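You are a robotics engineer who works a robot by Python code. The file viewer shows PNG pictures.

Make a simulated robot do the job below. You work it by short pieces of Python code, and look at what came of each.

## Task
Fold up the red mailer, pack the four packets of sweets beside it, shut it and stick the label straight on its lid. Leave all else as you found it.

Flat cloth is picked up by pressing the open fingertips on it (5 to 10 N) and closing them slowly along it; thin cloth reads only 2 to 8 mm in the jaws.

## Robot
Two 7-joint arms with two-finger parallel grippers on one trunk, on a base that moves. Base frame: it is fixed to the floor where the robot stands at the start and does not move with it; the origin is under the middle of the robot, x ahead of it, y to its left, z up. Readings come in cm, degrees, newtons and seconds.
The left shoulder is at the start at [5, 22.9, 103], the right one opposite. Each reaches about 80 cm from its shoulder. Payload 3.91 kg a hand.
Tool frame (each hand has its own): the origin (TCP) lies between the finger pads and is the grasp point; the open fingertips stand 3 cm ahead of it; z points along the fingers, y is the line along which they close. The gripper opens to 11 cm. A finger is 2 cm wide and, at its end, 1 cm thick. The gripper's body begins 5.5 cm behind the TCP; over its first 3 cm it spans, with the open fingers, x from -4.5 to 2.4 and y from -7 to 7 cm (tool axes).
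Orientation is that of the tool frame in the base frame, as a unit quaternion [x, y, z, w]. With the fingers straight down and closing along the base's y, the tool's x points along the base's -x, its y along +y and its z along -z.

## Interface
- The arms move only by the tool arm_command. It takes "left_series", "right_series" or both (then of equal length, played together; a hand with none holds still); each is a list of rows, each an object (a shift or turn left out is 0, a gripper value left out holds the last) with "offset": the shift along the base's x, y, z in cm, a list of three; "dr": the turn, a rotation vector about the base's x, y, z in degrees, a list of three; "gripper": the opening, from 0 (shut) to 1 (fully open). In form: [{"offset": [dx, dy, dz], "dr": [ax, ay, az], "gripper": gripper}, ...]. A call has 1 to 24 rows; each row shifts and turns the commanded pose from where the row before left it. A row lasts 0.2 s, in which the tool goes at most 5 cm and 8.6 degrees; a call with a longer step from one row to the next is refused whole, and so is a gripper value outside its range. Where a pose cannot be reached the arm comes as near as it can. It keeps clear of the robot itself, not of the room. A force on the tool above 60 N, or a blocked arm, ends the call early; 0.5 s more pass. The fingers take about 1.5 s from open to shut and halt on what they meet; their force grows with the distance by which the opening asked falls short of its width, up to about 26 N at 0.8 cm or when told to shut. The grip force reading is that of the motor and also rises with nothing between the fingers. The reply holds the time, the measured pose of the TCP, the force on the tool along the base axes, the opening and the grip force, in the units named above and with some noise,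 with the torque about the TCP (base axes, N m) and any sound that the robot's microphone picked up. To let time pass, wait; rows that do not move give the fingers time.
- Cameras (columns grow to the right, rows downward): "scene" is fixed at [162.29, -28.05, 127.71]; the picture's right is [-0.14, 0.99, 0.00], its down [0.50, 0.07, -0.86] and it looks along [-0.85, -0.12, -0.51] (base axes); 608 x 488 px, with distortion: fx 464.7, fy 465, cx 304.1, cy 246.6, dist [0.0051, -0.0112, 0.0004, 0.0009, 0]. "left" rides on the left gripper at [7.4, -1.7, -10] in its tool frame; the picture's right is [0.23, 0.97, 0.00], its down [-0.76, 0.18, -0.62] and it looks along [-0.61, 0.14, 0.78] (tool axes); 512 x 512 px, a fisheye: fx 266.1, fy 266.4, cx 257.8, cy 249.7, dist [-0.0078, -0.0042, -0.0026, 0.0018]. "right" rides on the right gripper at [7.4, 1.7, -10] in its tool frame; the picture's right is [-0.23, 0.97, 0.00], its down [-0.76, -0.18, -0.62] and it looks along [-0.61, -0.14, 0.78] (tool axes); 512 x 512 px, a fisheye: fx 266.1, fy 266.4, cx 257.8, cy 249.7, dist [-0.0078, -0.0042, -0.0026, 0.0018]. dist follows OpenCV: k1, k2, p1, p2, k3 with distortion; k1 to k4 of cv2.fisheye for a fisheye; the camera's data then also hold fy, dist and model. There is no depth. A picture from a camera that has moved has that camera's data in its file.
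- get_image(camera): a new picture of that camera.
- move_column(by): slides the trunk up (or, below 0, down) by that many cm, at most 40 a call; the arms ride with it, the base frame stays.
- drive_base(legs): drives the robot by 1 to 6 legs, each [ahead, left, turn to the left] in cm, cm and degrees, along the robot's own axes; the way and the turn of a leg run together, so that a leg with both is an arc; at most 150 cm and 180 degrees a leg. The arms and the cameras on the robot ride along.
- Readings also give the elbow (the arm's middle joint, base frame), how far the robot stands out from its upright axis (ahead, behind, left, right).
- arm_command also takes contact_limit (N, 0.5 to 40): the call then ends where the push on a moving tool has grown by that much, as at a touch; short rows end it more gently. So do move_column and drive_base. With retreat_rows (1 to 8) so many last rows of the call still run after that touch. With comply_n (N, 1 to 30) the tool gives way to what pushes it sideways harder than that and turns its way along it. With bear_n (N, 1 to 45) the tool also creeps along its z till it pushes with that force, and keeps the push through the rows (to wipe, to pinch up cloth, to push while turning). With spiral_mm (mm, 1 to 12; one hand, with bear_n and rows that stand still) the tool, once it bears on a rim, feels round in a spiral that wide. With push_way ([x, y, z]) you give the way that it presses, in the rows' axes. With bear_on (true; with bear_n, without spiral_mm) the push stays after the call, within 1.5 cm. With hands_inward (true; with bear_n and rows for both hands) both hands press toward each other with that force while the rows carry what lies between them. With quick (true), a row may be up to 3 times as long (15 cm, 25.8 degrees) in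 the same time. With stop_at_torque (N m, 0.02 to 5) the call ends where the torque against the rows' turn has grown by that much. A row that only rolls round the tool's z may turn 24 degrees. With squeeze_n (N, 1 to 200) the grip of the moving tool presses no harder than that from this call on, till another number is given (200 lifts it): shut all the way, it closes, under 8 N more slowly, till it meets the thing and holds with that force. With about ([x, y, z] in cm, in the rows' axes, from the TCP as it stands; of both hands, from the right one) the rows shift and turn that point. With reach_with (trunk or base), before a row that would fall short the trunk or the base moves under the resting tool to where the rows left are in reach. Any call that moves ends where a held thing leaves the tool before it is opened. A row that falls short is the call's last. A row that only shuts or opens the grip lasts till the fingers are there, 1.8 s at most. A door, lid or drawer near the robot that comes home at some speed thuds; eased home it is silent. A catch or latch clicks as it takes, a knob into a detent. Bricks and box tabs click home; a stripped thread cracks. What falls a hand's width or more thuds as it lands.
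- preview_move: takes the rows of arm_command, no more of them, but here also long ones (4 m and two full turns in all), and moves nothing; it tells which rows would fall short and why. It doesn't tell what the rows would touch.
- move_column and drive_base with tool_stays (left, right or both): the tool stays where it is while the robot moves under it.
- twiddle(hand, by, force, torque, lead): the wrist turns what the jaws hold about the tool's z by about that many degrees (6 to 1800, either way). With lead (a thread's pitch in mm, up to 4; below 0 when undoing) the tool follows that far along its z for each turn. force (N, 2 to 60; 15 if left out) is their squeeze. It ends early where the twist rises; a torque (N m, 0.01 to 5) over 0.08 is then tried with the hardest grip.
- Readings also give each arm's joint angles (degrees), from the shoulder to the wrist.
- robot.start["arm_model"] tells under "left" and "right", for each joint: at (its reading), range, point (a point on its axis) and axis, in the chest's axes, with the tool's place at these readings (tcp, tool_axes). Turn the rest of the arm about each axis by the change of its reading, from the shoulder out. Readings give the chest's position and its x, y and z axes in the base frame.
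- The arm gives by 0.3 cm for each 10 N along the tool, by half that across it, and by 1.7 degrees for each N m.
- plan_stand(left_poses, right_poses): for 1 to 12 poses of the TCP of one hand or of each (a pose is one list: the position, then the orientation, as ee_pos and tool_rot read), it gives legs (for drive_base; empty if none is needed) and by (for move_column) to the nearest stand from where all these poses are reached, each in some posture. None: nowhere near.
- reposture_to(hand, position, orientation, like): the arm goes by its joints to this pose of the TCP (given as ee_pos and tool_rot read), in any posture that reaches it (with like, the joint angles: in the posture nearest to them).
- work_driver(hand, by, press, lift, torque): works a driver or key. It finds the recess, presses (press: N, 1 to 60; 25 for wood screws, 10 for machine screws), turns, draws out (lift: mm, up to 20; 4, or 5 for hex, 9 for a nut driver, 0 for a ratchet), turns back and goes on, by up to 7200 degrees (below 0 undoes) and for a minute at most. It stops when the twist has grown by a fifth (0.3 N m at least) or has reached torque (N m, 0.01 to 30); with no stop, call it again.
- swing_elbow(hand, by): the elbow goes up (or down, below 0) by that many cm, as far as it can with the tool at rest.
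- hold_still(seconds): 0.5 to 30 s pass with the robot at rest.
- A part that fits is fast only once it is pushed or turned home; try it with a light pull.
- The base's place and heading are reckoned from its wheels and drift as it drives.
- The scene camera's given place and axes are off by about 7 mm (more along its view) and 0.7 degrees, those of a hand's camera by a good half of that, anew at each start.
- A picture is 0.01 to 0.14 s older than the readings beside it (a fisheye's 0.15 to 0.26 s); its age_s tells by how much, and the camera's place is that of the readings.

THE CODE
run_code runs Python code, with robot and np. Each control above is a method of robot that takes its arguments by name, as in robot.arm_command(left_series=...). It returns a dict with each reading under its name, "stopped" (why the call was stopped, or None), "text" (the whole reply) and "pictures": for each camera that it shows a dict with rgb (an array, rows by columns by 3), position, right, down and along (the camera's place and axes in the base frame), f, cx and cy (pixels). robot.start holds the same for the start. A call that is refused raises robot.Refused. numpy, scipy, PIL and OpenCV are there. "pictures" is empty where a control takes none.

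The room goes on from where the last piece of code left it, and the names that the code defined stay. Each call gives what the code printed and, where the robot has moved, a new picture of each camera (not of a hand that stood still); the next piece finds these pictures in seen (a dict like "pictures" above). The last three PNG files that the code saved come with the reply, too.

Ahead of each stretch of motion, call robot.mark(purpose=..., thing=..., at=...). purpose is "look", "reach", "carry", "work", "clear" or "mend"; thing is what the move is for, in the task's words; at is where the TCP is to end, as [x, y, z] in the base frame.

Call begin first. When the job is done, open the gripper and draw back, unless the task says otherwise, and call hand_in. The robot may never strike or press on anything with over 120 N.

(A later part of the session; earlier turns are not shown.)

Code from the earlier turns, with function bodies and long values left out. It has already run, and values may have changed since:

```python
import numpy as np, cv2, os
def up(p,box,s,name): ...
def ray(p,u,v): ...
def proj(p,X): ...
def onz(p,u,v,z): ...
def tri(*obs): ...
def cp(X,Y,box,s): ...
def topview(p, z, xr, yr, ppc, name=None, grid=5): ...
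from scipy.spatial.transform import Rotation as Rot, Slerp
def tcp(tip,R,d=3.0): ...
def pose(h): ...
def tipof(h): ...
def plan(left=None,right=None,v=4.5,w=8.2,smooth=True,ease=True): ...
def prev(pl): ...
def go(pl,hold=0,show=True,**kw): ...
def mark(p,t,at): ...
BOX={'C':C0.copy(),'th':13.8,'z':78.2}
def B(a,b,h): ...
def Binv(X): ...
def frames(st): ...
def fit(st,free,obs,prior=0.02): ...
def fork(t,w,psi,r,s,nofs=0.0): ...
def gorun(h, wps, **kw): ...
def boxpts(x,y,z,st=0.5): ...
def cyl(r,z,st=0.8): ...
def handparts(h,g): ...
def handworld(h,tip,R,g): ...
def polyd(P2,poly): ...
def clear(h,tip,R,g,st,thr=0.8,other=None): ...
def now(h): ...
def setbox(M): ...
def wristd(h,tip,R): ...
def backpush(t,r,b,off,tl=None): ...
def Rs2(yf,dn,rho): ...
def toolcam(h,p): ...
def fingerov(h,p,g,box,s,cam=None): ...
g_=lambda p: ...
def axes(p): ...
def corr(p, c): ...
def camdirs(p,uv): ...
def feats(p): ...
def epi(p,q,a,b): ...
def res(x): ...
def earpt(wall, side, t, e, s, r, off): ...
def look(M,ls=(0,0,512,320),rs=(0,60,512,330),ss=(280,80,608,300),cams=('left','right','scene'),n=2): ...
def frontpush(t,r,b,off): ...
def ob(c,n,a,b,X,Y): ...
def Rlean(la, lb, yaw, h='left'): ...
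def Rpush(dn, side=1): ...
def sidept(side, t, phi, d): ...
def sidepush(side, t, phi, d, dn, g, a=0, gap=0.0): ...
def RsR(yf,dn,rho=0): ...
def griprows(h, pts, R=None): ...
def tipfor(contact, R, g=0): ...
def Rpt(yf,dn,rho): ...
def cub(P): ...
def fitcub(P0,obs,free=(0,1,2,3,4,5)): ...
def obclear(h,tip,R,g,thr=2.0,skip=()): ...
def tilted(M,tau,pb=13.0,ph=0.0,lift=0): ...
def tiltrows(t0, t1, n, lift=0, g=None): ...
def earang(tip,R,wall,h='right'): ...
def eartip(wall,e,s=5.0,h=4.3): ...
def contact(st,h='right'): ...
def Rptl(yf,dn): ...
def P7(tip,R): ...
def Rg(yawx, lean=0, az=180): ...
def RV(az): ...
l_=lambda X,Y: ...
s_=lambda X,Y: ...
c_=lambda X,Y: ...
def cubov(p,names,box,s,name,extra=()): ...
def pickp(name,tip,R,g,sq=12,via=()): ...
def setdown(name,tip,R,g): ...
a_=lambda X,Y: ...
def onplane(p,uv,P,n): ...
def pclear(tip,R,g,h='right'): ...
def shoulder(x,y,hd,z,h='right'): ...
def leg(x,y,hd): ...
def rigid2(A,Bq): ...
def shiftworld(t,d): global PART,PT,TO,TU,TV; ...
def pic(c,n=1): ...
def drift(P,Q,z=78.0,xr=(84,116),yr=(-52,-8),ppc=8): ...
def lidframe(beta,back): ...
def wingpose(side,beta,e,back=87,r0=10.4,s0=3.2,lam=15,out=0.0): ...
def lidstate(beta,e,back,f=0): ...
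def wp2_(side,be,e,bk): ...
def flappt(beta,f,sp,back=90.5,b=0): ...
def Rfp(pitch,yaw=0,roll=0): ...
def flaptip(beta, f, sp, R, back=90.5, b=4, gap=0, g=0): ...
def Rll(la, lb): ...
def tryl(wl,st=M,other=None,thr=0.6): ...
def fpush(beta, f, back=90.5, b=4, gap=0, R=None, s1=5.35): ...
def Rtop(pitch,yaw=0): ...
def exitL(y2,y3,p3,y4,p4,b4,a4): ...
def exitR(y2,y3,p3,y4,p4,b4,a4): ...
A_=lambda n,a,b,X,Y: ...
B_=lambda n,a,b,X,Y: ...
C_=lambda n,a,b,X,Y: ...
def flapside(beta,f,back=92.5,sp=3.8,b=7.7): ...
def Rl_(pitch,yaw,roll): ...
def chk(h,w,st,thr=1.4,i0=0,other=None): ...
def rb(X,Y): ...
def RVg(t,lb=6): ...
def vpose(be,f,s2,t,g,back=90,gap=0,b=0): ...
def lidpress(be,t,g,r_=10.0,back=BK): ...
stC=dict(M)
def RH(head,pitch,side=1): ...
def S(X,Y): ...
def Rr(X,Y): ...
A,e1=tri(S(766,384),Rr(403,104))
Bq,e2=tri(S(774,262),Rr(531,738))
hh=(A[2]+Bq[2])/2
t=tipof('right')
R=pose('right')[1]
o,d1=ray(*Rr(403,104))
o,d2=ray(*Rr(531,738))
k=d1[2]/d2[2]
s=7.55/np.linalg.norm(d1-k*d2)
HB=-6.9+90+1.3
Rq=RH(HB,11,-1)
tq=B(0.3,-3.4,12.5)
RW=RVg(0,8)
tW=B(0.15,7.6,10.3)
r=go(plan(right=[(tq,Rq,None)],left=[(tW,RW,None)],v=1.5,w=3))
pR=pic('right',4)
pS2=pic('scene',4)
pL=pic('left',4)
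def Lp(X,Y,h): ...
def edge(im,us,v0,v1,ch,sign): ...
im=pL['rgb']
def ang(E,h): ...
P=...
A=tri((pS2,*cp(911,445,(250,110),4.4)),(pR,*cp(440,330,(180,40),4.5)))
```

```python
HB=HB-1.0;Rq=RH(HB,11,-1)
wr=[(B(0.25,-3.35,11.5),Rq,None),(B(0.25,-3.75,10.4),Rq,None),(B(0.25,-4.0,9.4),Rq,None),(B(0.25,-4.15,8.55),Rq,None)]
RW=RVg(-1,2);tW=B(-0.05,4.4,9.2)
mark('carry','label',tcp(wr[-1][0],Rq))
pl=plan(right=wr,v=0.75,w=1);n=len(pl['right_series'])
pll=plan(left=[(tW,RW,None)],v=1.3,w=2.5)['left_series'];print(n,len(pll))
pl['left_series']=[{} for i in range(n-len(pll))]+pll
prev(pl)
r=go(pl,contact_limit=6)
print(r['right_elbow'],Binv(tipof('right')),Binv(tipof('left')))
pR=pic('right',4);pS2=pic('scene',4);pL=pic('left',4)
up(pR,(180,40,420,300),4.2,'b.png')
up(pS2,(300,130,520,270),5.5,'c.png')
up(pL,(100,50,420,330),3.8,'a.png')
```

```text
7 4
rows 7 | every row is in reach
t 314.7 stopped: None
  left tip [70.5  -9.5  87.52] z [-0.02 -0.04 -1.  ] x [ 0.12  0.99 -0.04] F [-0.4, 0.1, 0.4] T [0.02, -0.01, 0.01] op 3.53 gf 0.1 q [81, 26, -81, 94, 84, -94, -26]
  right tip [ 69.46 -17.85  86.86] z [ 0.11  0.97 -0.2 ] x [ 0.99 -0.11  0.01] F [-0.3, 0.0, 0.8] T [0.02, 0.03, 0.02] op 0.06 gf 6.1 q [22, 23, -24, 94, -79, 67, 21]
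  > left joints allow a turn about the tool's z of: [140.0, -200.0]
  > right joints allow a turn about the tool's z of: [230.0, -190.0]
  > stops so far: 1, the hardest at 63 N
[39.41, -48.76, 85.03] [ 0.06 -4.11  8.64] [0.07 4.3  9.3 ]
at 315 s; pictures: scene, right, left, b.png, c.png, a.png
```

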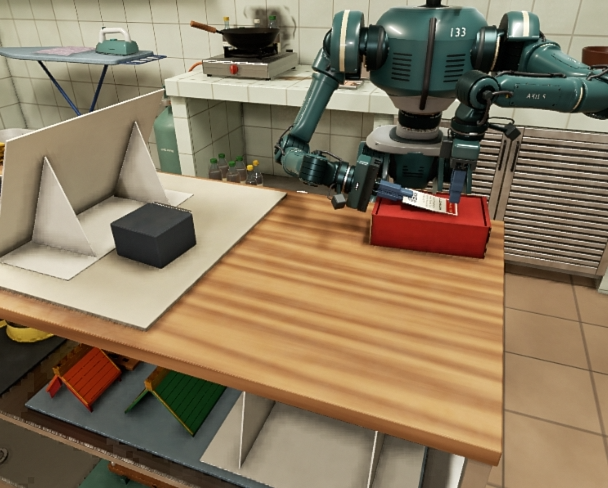

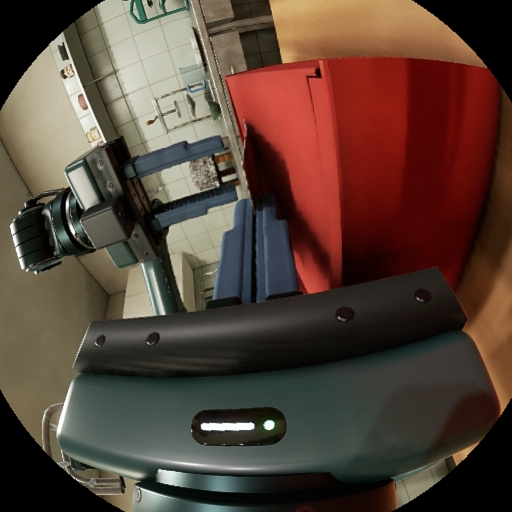

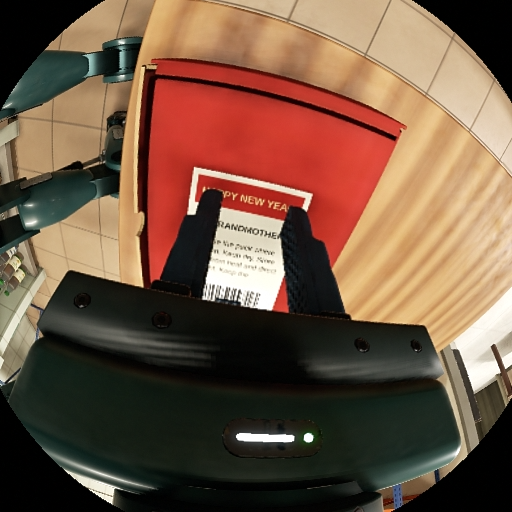

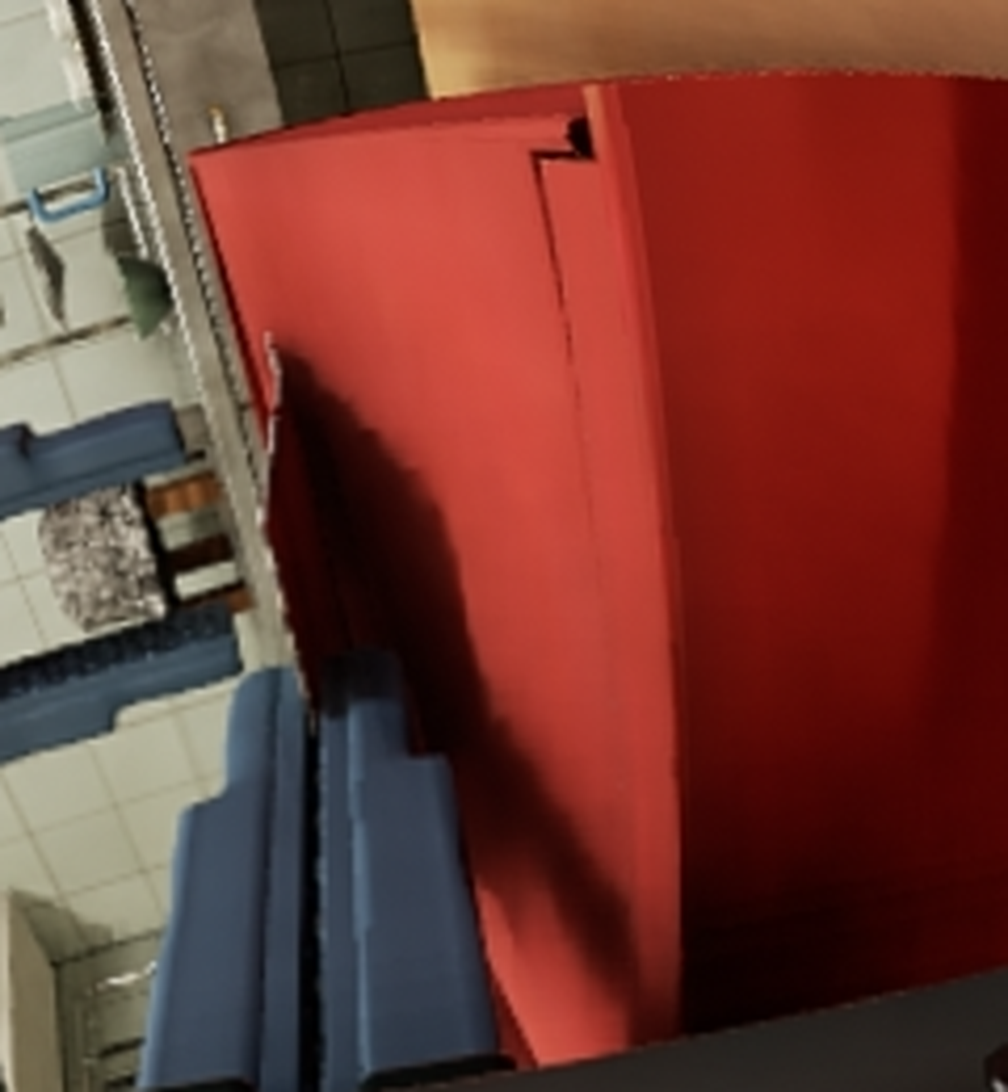

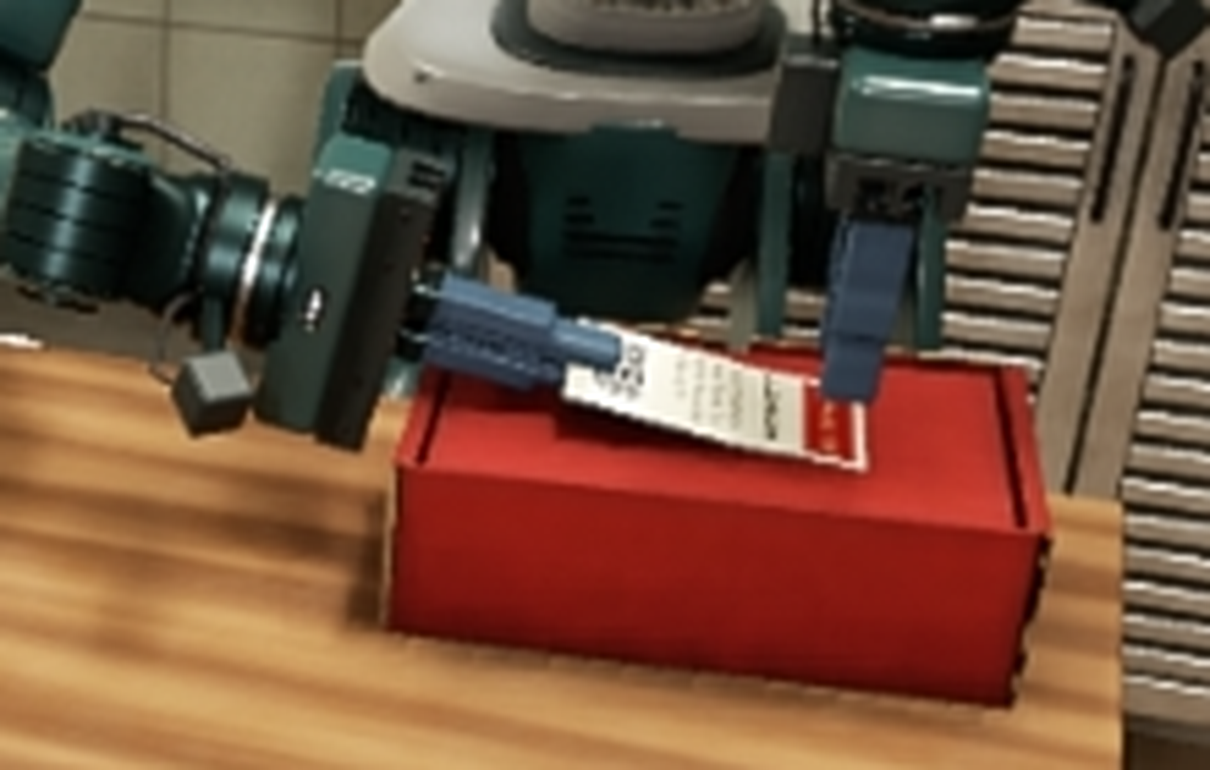

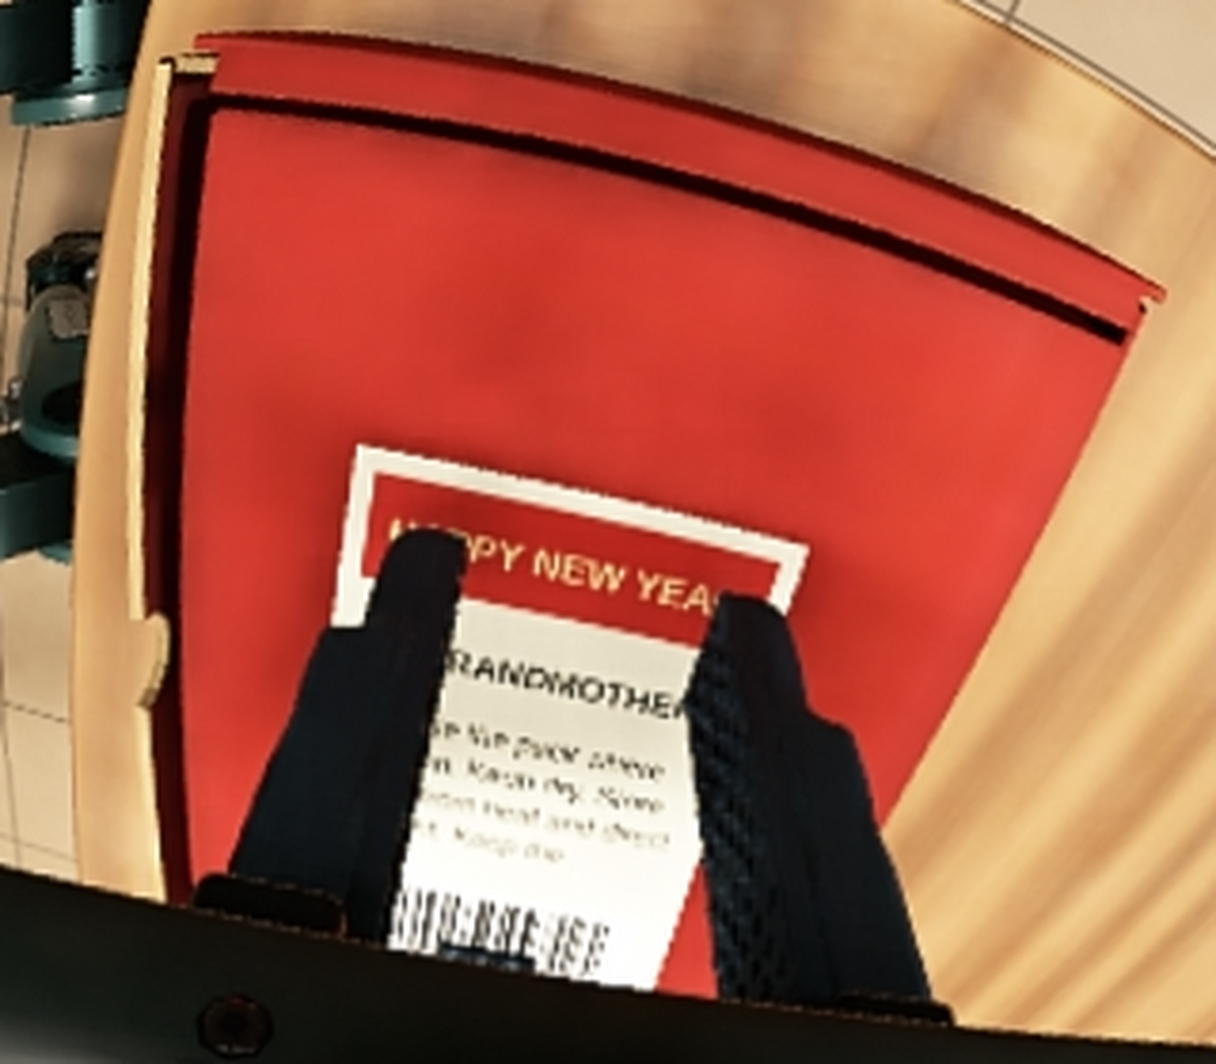

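```python
def lidpt(p,uu,vv,be=-1.5):
    h=7.15
    for i in range(4):
        P=Binv(onz(p,uu,vv,BOX['z']+h));h=7.3+(7.3-P[0])*np.tan(np.radians(be))
    return P
def Lq(X,Y): return lidpt(pL,*cp(X,Y,(100,50),3.8))
P,Q=Lq(358,443),Lq(809,548);print('label',P.round(2),Q.round(2),np.degrees(np.arctan2(Q[1]-P[1],Q[0]-P[0])),np.linalg.norm(P-Q))
P,Q=Lq(211,112),Lq(1122,347);print('lid',P.round(2),Q.round(2),np.degrees(np.arctan2(Q[1]-P[1],Q[0]-P[0])))
print(Lq(190,880).round(2),Lq(885,830).round(2),Lq(333,620).round(2))
```

```text
label [-4.02  5.31  7.  ] [3.5  5.36 7.2 ] 0.3836127914442313 7.529976077423422
lid [-7.12 10.33  6.92] [ 7.12 10.42  7.3 ] 0.32700058834505386
[-7.11 -6.25  6.92] [ 7.31 -0.17  7.3 ] [-4.09  1.81  7.  ]
at 315 s; pictures: none, as the robot has not moved
```

```python
RW=pose('left')[1]
t=B(-0.22,4.25,7.35)
mark('work','label',tcp(B(-0.22,4.25,7.0),RW))
r=go(plan(left=[(t,RVg(-1.5,0.5),None)],v=0.8,w=1),show=False)
print(Binv(tipof('left')),r['left_force'])
r=go({'left_series':[{} for i in range(5)]},bear_n=8,push_way=[0,0,-1])
print(Binv(tipof('left')))
pR=pic('right',3);pS2=pic('scene',3);pL=pic('left',3)
up(pR,(180,40,420,300),4.2,'b.png')
up(pS2,(300,130,520,270),5.5,'c.png')
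up(pL,(100,30,440,330),3.4,'a.png')
```

```text
[-0.2   4.16  7.27] [0.0, 0.7, 0.1]
t 316.9 stopped: None
  left tip [70.26 -9.54 85.3 ] z [-0.02 -0.01 -1.  ] x [ 0.13  0.99 -0.01] F [-1.9, 1.4, 7.6] T [0.08, -0.19, 0.03] op 3.51 gf 0.0 q [80, 24, -83, 93, 82, -93, -26]
  right tip [ 69.37 -17.92  86.92] z [ 0.11  0.97 -0.2 ] x [ 0.99 -0.11  0.01] F [0.6, 0.5, 0.5] T [0.02, -0.01, -0.08] op 0.06 gf 5.4 q [22, 23, -24, 94, -79, 67, 21]
  > left_mean force: [-0.91, 1.02, 6.12]
  > right_mean force: [0.35, 0.28, -0.15]
  > left joints allow a turn about the tool's z of: [140.0, -200.0]
  > stops so far: 1, the hardest at 63 N
[-0.15  4.24  7.08]
at 317 s; pictures: scene, left, b.png, c.png, a.png
```

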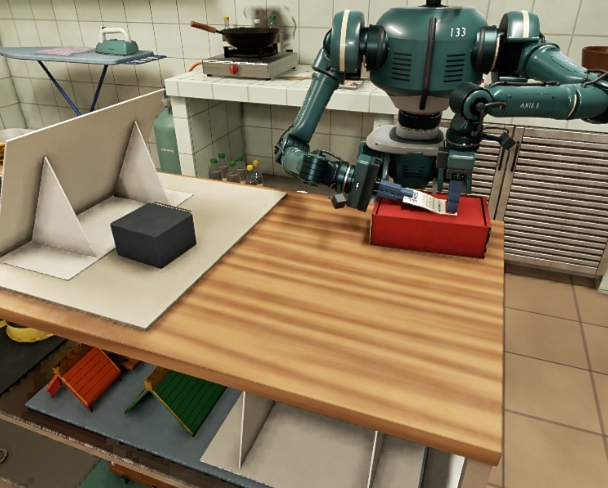

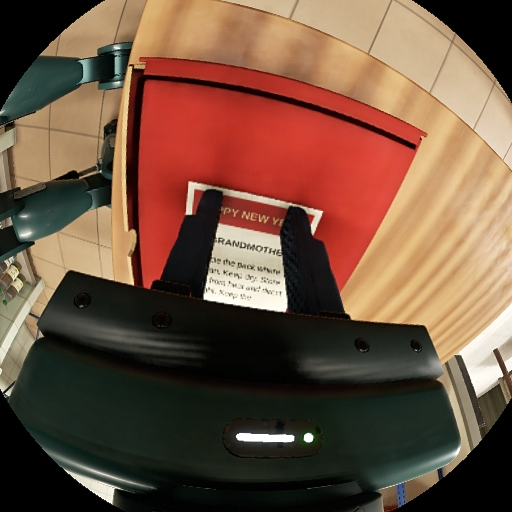

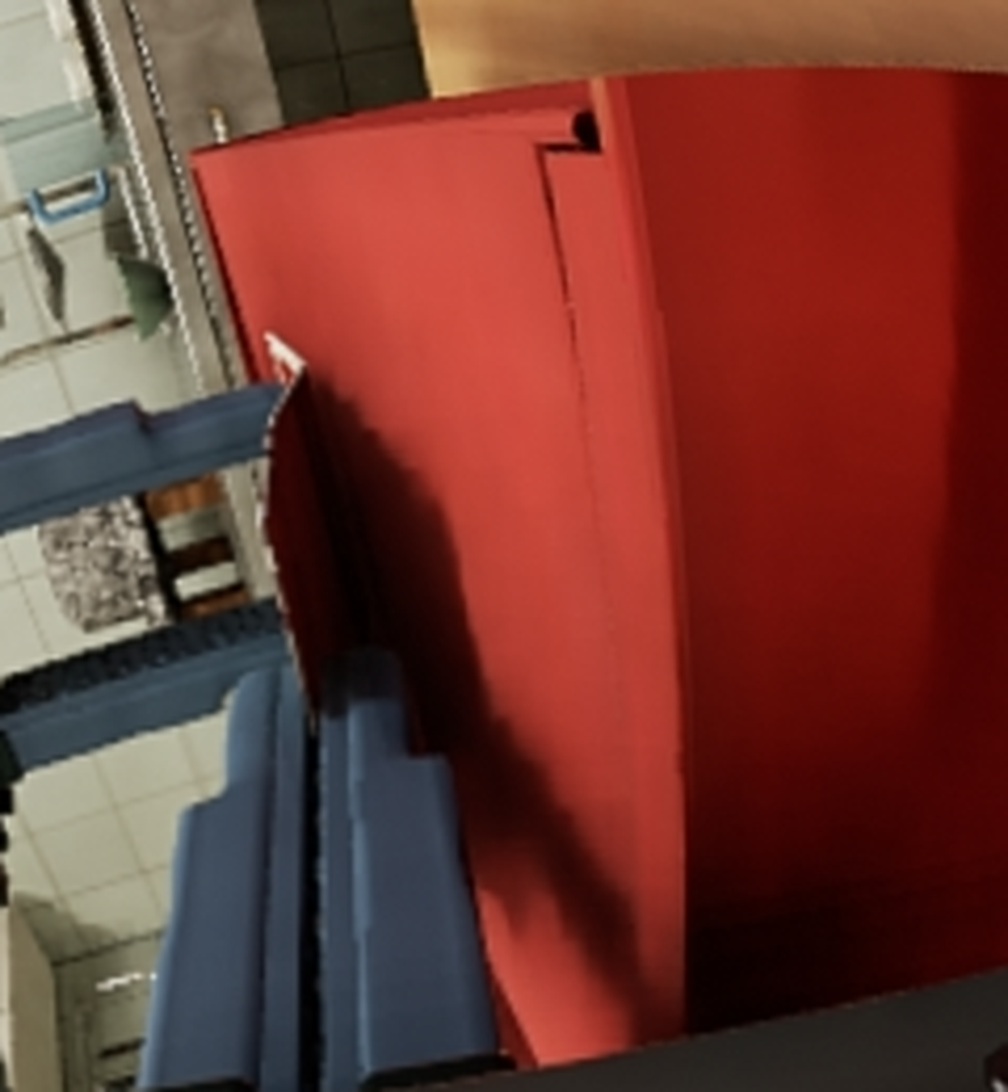

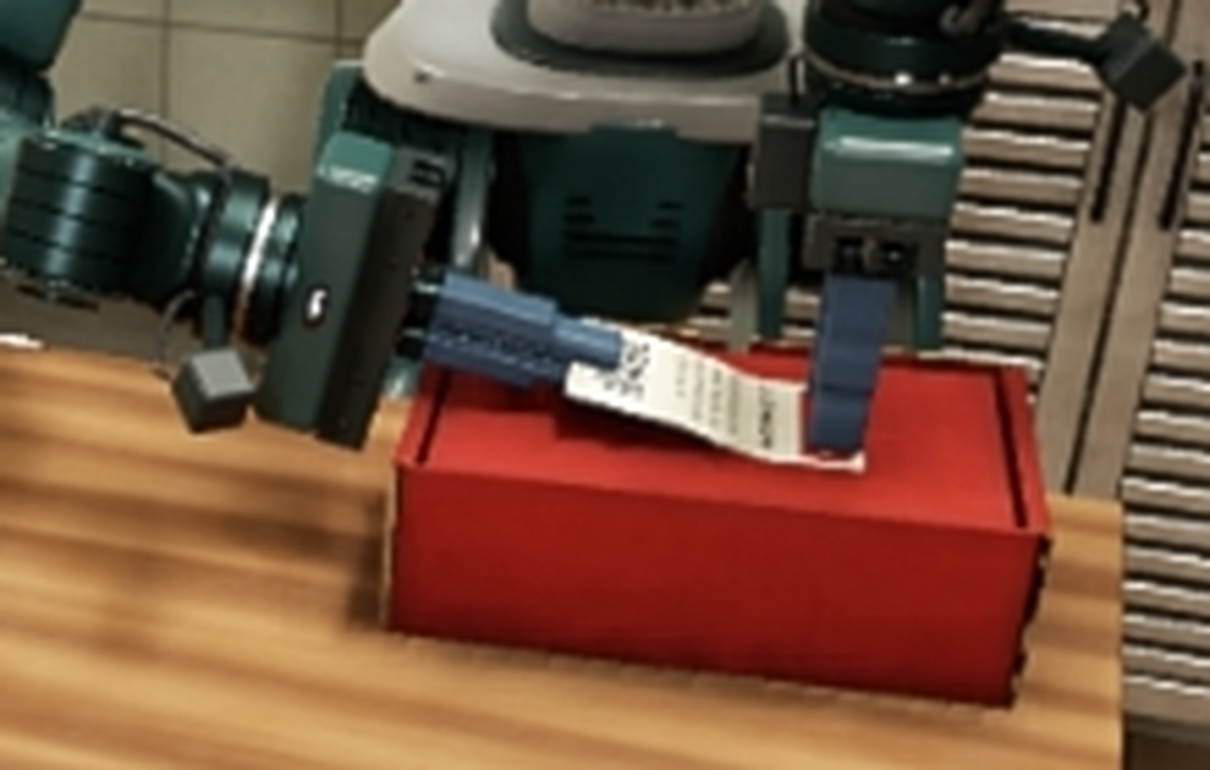

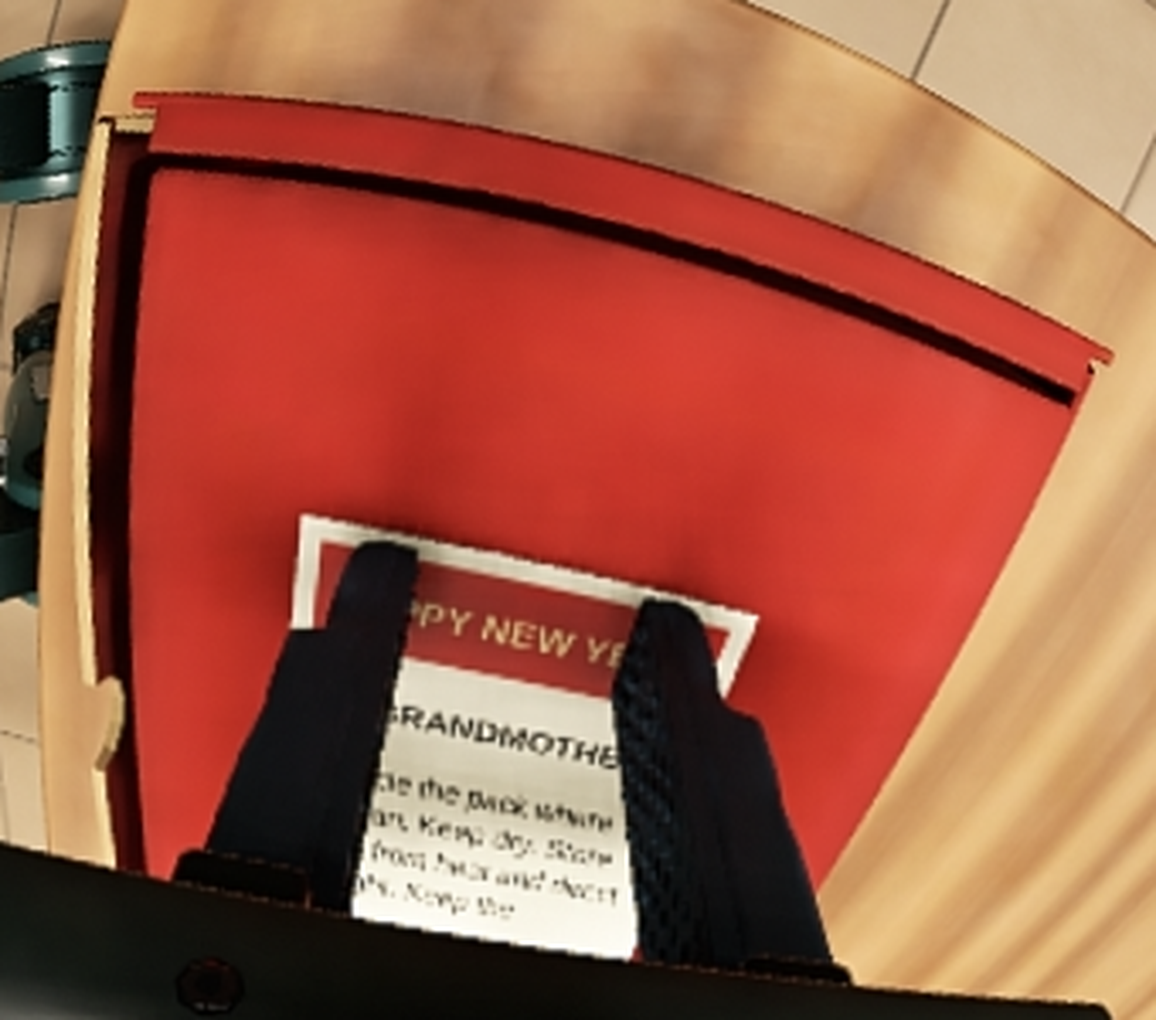

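```python
t0=tipof('right');R0=pose('right')[1];zz=R0.apply([0,0,1])
rows=[{'offset':[0,0,0.15],'gripper':0.6/11},{'offset':(-0.3*zz+[0,0,0.05]).tolist(),'gripper':0.9/11},{'offset':(-0.8*zz).tolist()},{'offset':(-1.2*zz).tolist()},{'offset':(-1.8*zz).tolist(),'gripper':1.4/11},
 {'offset':(-2.6*zz+[0,0,0.7]).tolist(),'gripper':2.6/11},{'offset':(-3*zz+[0,0,1.4]).tolist(),'gripper':4/11},{'offset':(-2.6*zz+[0,0,1.6]).tolist(),'gripper':5.4/11},{'offset':(-1.4*zz+[0,0,1.0]).tolist(),'gripper':6.8/11}]
te=t0+sum(np.array(x['offset']) for x in rows);print(Binv(te),pclear(te,R0,7))
prev({'right_series':rows})
mark('clear','label',tcp(te,R0))
r=go({'right_series':rows},squeeze_n=200)
print(r['right_elbow'])
pR=pic('right',3);pS2=pic('scene',3);pL=pic('left',3)
up(pR,(180,20,480,280),3.8,'b.png')
up(pS2,(350,150,510,270),7.5,'c.png')
```

```text
[  0.08 -17.62  16.3 ] {'f+': 37.5, 'f-': 37.5, 'body': 31.0, 'wrist': 18.9, 'cam': 29.9}
rows 9 | every row is in reach
t 319.7 stopped: None
  left tip [70.27 -9.55 85.3 ] z [-0.02 -0.01 -1.  ] x [ 0.13  0.99 -0.01] F [-1.8, 0.4, 8.7] T [0.03, -0.16, 0.05] op 3.51 gf 0.1 q [79, 24, -83, 93, 82, -93, -26]
  right tip [ 67.97 -31.15  94.24] z [ 0.11  0.97 -0.2 ] x [ 0.99 -0.11  0.01] F [0.8, -0.7, -0.6] T [0.01, 0.02, 0.01] op 6.79 gf 0.0 q [22, 37, -9, 97, -65, 80, 24]
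  > right joints allow a turn about the tool's z of: [170.0, -200.0]
  > stops so far: 1, the hardest at 63 N
[37.46, -56.19, 88.97]
at 320 s; pictures: scene, right, b.png, c.png
```

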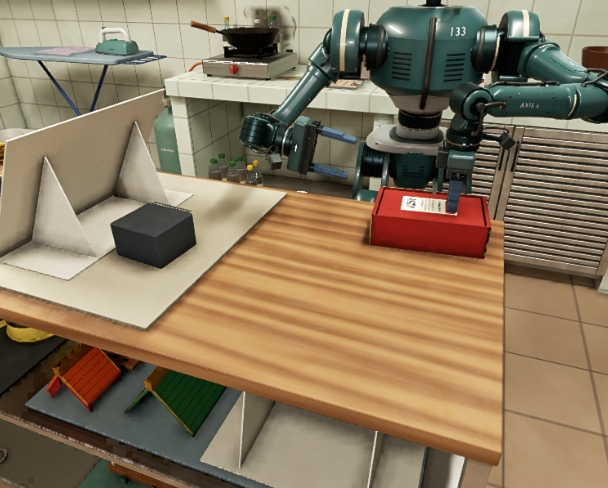

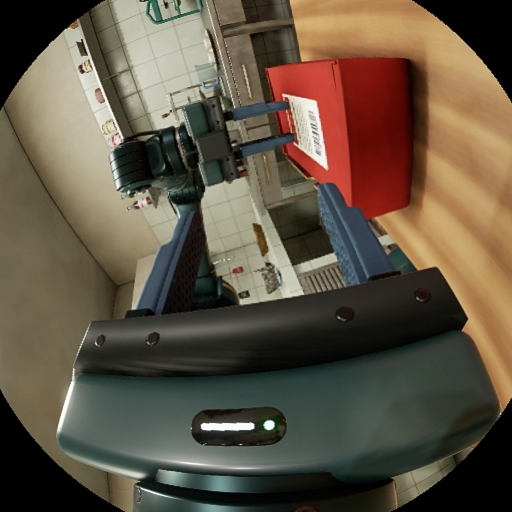

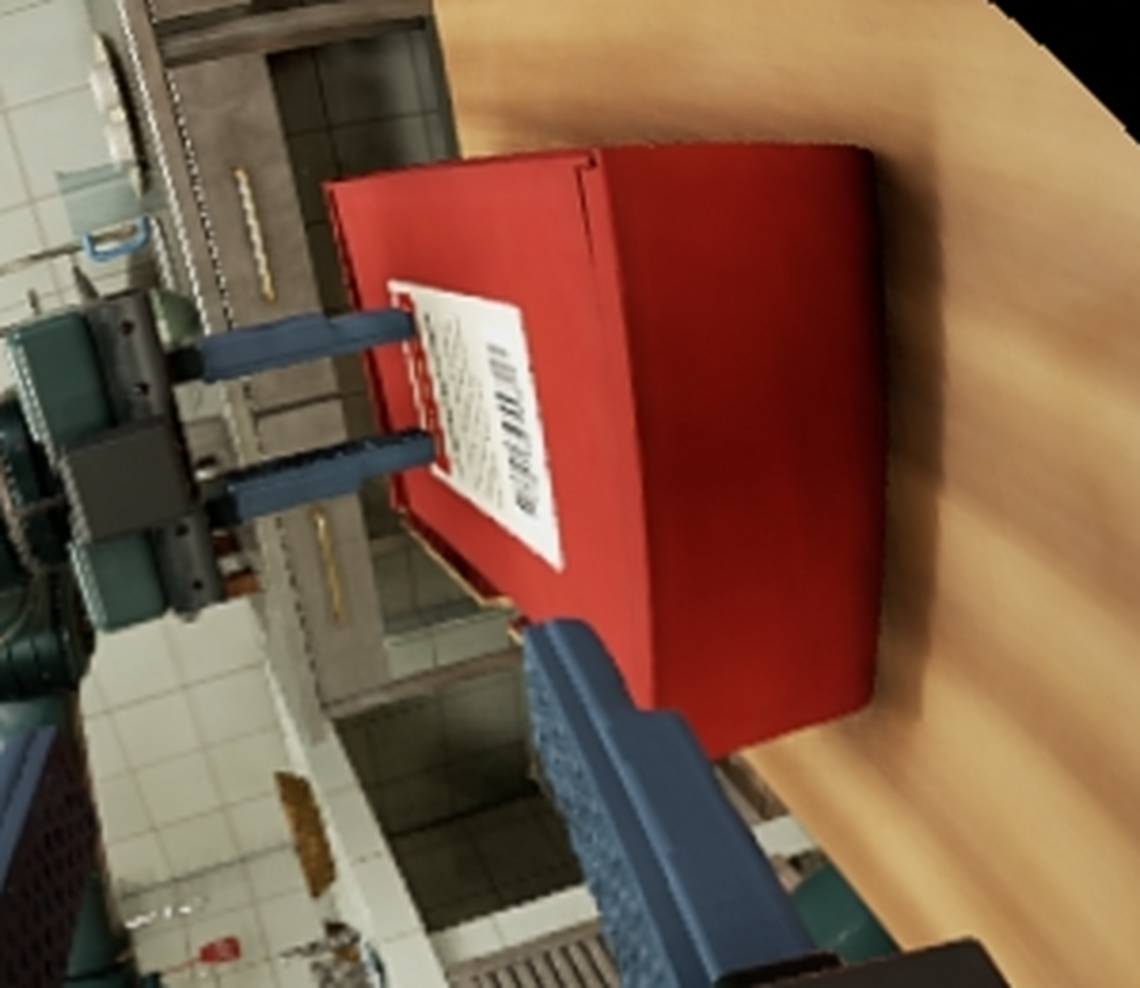

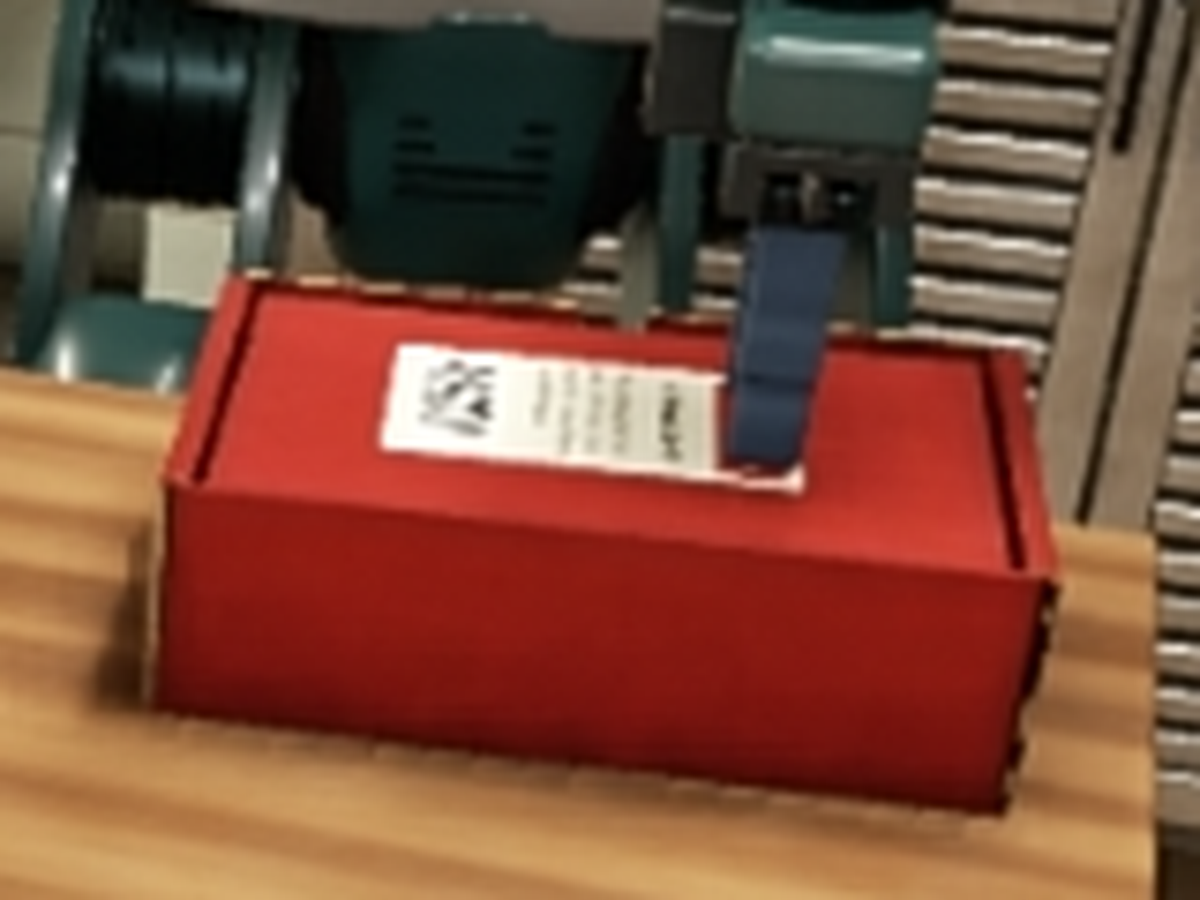

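```python
bv=np.array([-np.sin(np.radians(-6.9)),np.cos(np.radians(-6.9)),0])
mark('work','label',tcp(B(-0.2,-4.9,7.05),pose('left')[1]))
extra=0.04
for k in range(4):
    s=-2.28
    rows=[{'offset':[0,0,0.8]},{'offset':(bv*s*0.55+[0,0,0.2]).tolist()},{'offset':(bv*s*0.45+[0,0,-0.25]).tolist()},{'offset':[0,0,-0.75-extra]},{},{}]
    r=go({'left_series':rows},show=False)
    F=r.get('left_mean force',r['left_force']);print(k,Binv(tipof('left')).round(2),F,r['left_force'],r['left_ft_torque'],r['stopped'],[l for l in r['text'].split('\n') if 'sound' in l or 'heard' in l])
    if r['stopped']: break
    Fz=r['left_force'][2]
    if Fz<5:
        r=go({'left_series':[{},{},{}]},bear_n=9,push_way=[0,0,-1],show=False);print('  bear',r['left_force']);Fz=9
    extra=float(np.clip((9-Fz)*0.02,-0.15,0.08))
pR=pic('right',3);pS2=pic('scene',3);pL=pic('left',3)
up(pL,(100,0,440,330),3.2,'a.png')
up(pS2,(350,150,510,270),7.5,'c.png')
```

```text
0 [-0.1   2.08  7.03] [-1.12, 2.08, 6.55] [-0.8, 1.7, 5.9] [0.06, -0.09, 0.03] None []
1 [-0.16 -0.37  7.06] [-1.18, 1.49, 8.28] [-1.0, 1.8, 8.9] [0.06, -0.15, 0.04] None []
2 [-0.28 -2.63  7.02] [-2.51, 3.37, 9.56] [-2.4, 3.5, 9.4] [0.11, -0.14, 0.07] None []
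3 [-0.18 -4.8   7.04] [-0.38, 1.34, 8.44] [0.3, 0.9, 8.3] [0.04, -0.19, 0.03] None []
at 325 s; pictures: scene, left, a.png, c.png
```

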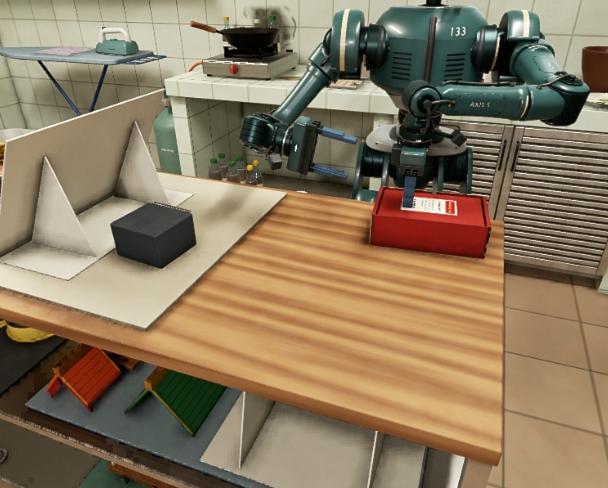

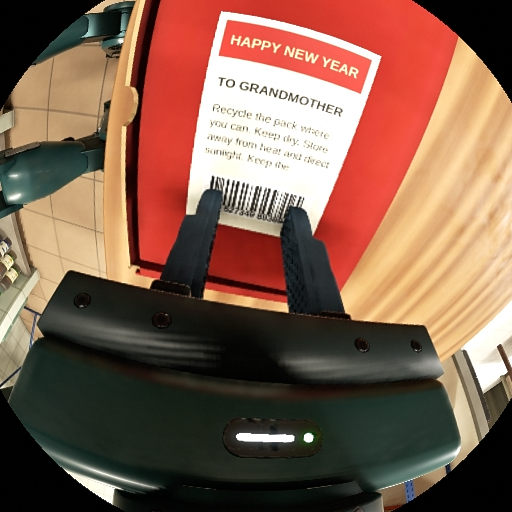

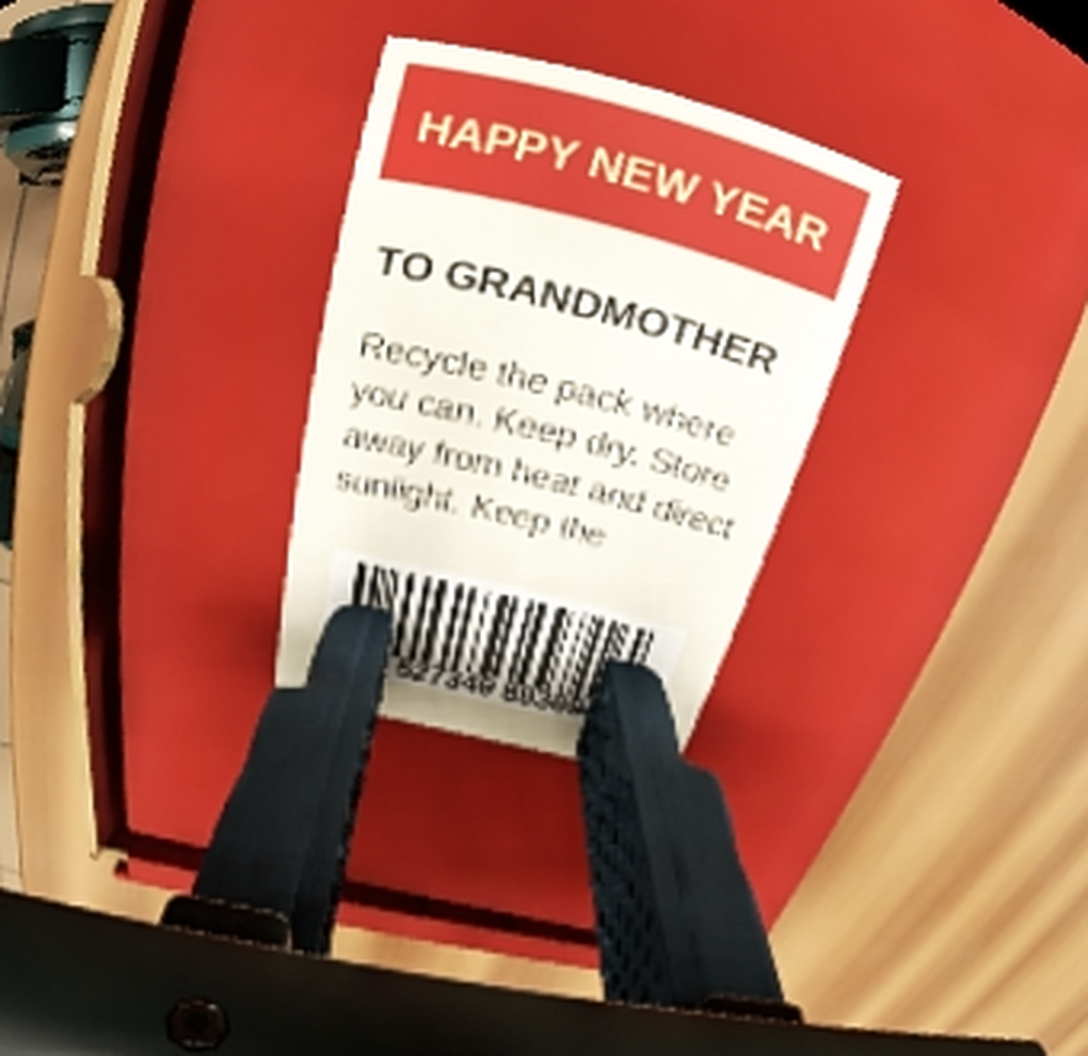

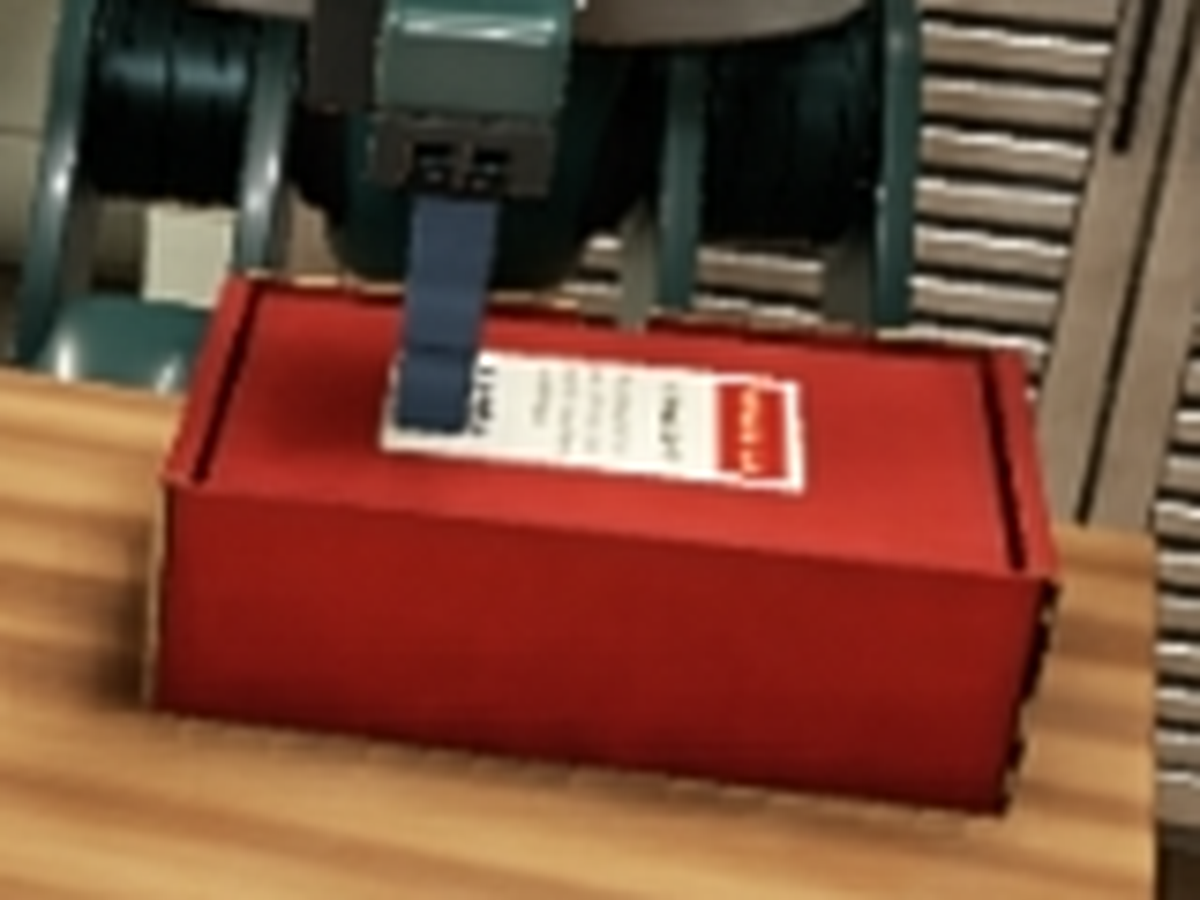

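```python
mark('work','label',tcp(B(-0.2,4.1,6.9),RVg(3.5,0.5)))
drv=(RVg(3.5,0.5)*RVg(-1.5,0.5).inv()).as_rotvec(degrees=True)
R0=pose('left')[1];R1=Rot.from_rotvec(drv,degrees=True)*R0
sh=R0.apply([0,0,3])-R1.apply([0,0,3])
rows=[{'offset':(sh*0.5+[0,0,0.25]).tolist(),'dr':(drv*0.5).tolist()},{'offset':(sh*0.5+[0,0,-0.05]).tolist(),'dr':(drv*0.5).tolist()},{'offset':[0,0,-0.35]},{},{}]
def rep(k,r): print(k,Binv(tipof('left')).round(2),r.get('left_mean force'),r['left_ft_torque'],r['stopped'])
r=go({'left_series':rows},show=False);rep('first',r)
for k in range(3):
    Fz=r['left_mean force'][2]
    if r['stopped'] or Fz>20: break
    if Fz<5:
        r=go({'left_series':[{},{},{}]},bear_n=9,push_way=[0,0,-1],show=False);rep(' bear',r);Fz=9
    extra=float(np.clip((9.5-Fz)*0.025,-0.15,0.08));s=2.97
    rows=[{'offset':[0,0,0.8]},{'offset':(bv*s*0.6+[0,0,0.2]).tolist()},{'offset':(bv*s*0.4+[0,0,-0.2]).tolist()},{'offset':[0,0,-0.8-extra]},{},{}]
    r=go({'left_series':rows},show=False);rep(k,r)
```

```text
first [-0.19 -4.78  7.05] [0.03, 1.54, 11.8] [0.14, 0.21, -0.02] None
0 [-0.29 -1.88  7.1 ] [-0.24, -0.68, 8.11] [0.01, 0.18, 0.02] None
1 [-0.32  1.03  6.95] [0.41, -0.85, 9.26] [0.05, 0.22, 0.0] None
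2 [-0.28  3.96  7.  ] [-0.73, 0.57, 9.42] [0.12, 0.26, -0.04] None
at 330 s; pictures: scene, left
```

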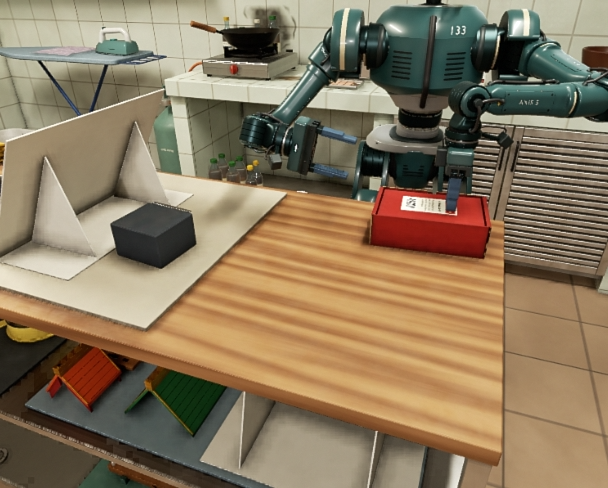

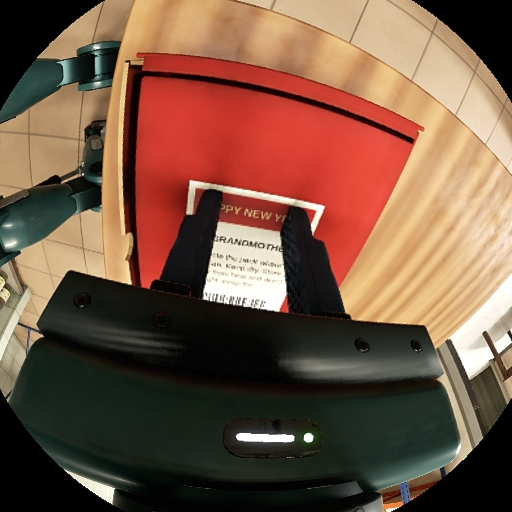

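```python
t0=tipof('left');R0=pose('left')[1]
Re=RVg(8,8);te=B(-4,5.5,21)
wl=[(t0+[0,0,2.0],R0,3.7),(B(-1.2,4.4,14),RVg(5,3),6.5),(te,Re,10)]
chk('left',wl,stC,thr=1.5,i0=100,other=now('right'))
mark('clear','mailer',tcp(te,Re))
r=go(plan(left=wl,v=2.6,w=4))
pL=pic('left',4);pR=pic('right',4);pS2=pic('scene',4)
topview(pL,BOX['z']+7.15,(59,82),(-29,2),36,'a.png',grid=0)
up(pR,(220,30,440,250),5,'b.png')
up(pS2,(350,150,510,270),7.5,'c.png')
```

```text
left minw 37.9 maxw 43.2 []
  rows 6 | every row is in reach
t 331.7 stopped: None
  left tip [66.64 -7.82 98.59] z [ 0.12 -0.15 -0.98] x [ 0.14  0.98 -0.14] F [0.6, 0.6, 0.1] T [0.0, 0.04, 0.02] op 10.02 gf 0.0 q [88, 35, -71, 112, 90, -98, -18]
  right tip [ 68.   -31.15  94.19] z [ 0.11  0.97 -0.2 ] x [ 0.99 -0.11  0.01] F [0.5, 0.2, -0.5] T [-0.04, 0.03, 0.0] op 6.79 gf 0.0 q [22, 37, -9, 97, -65, 80, 24]
  > left joints allow a turn about the tool's z of: [150.0, -190.0]
  > stops so far: 1, the hardest at 63 N
at 332 s; pictures: scene, left, a.png, b.png, c.png
```

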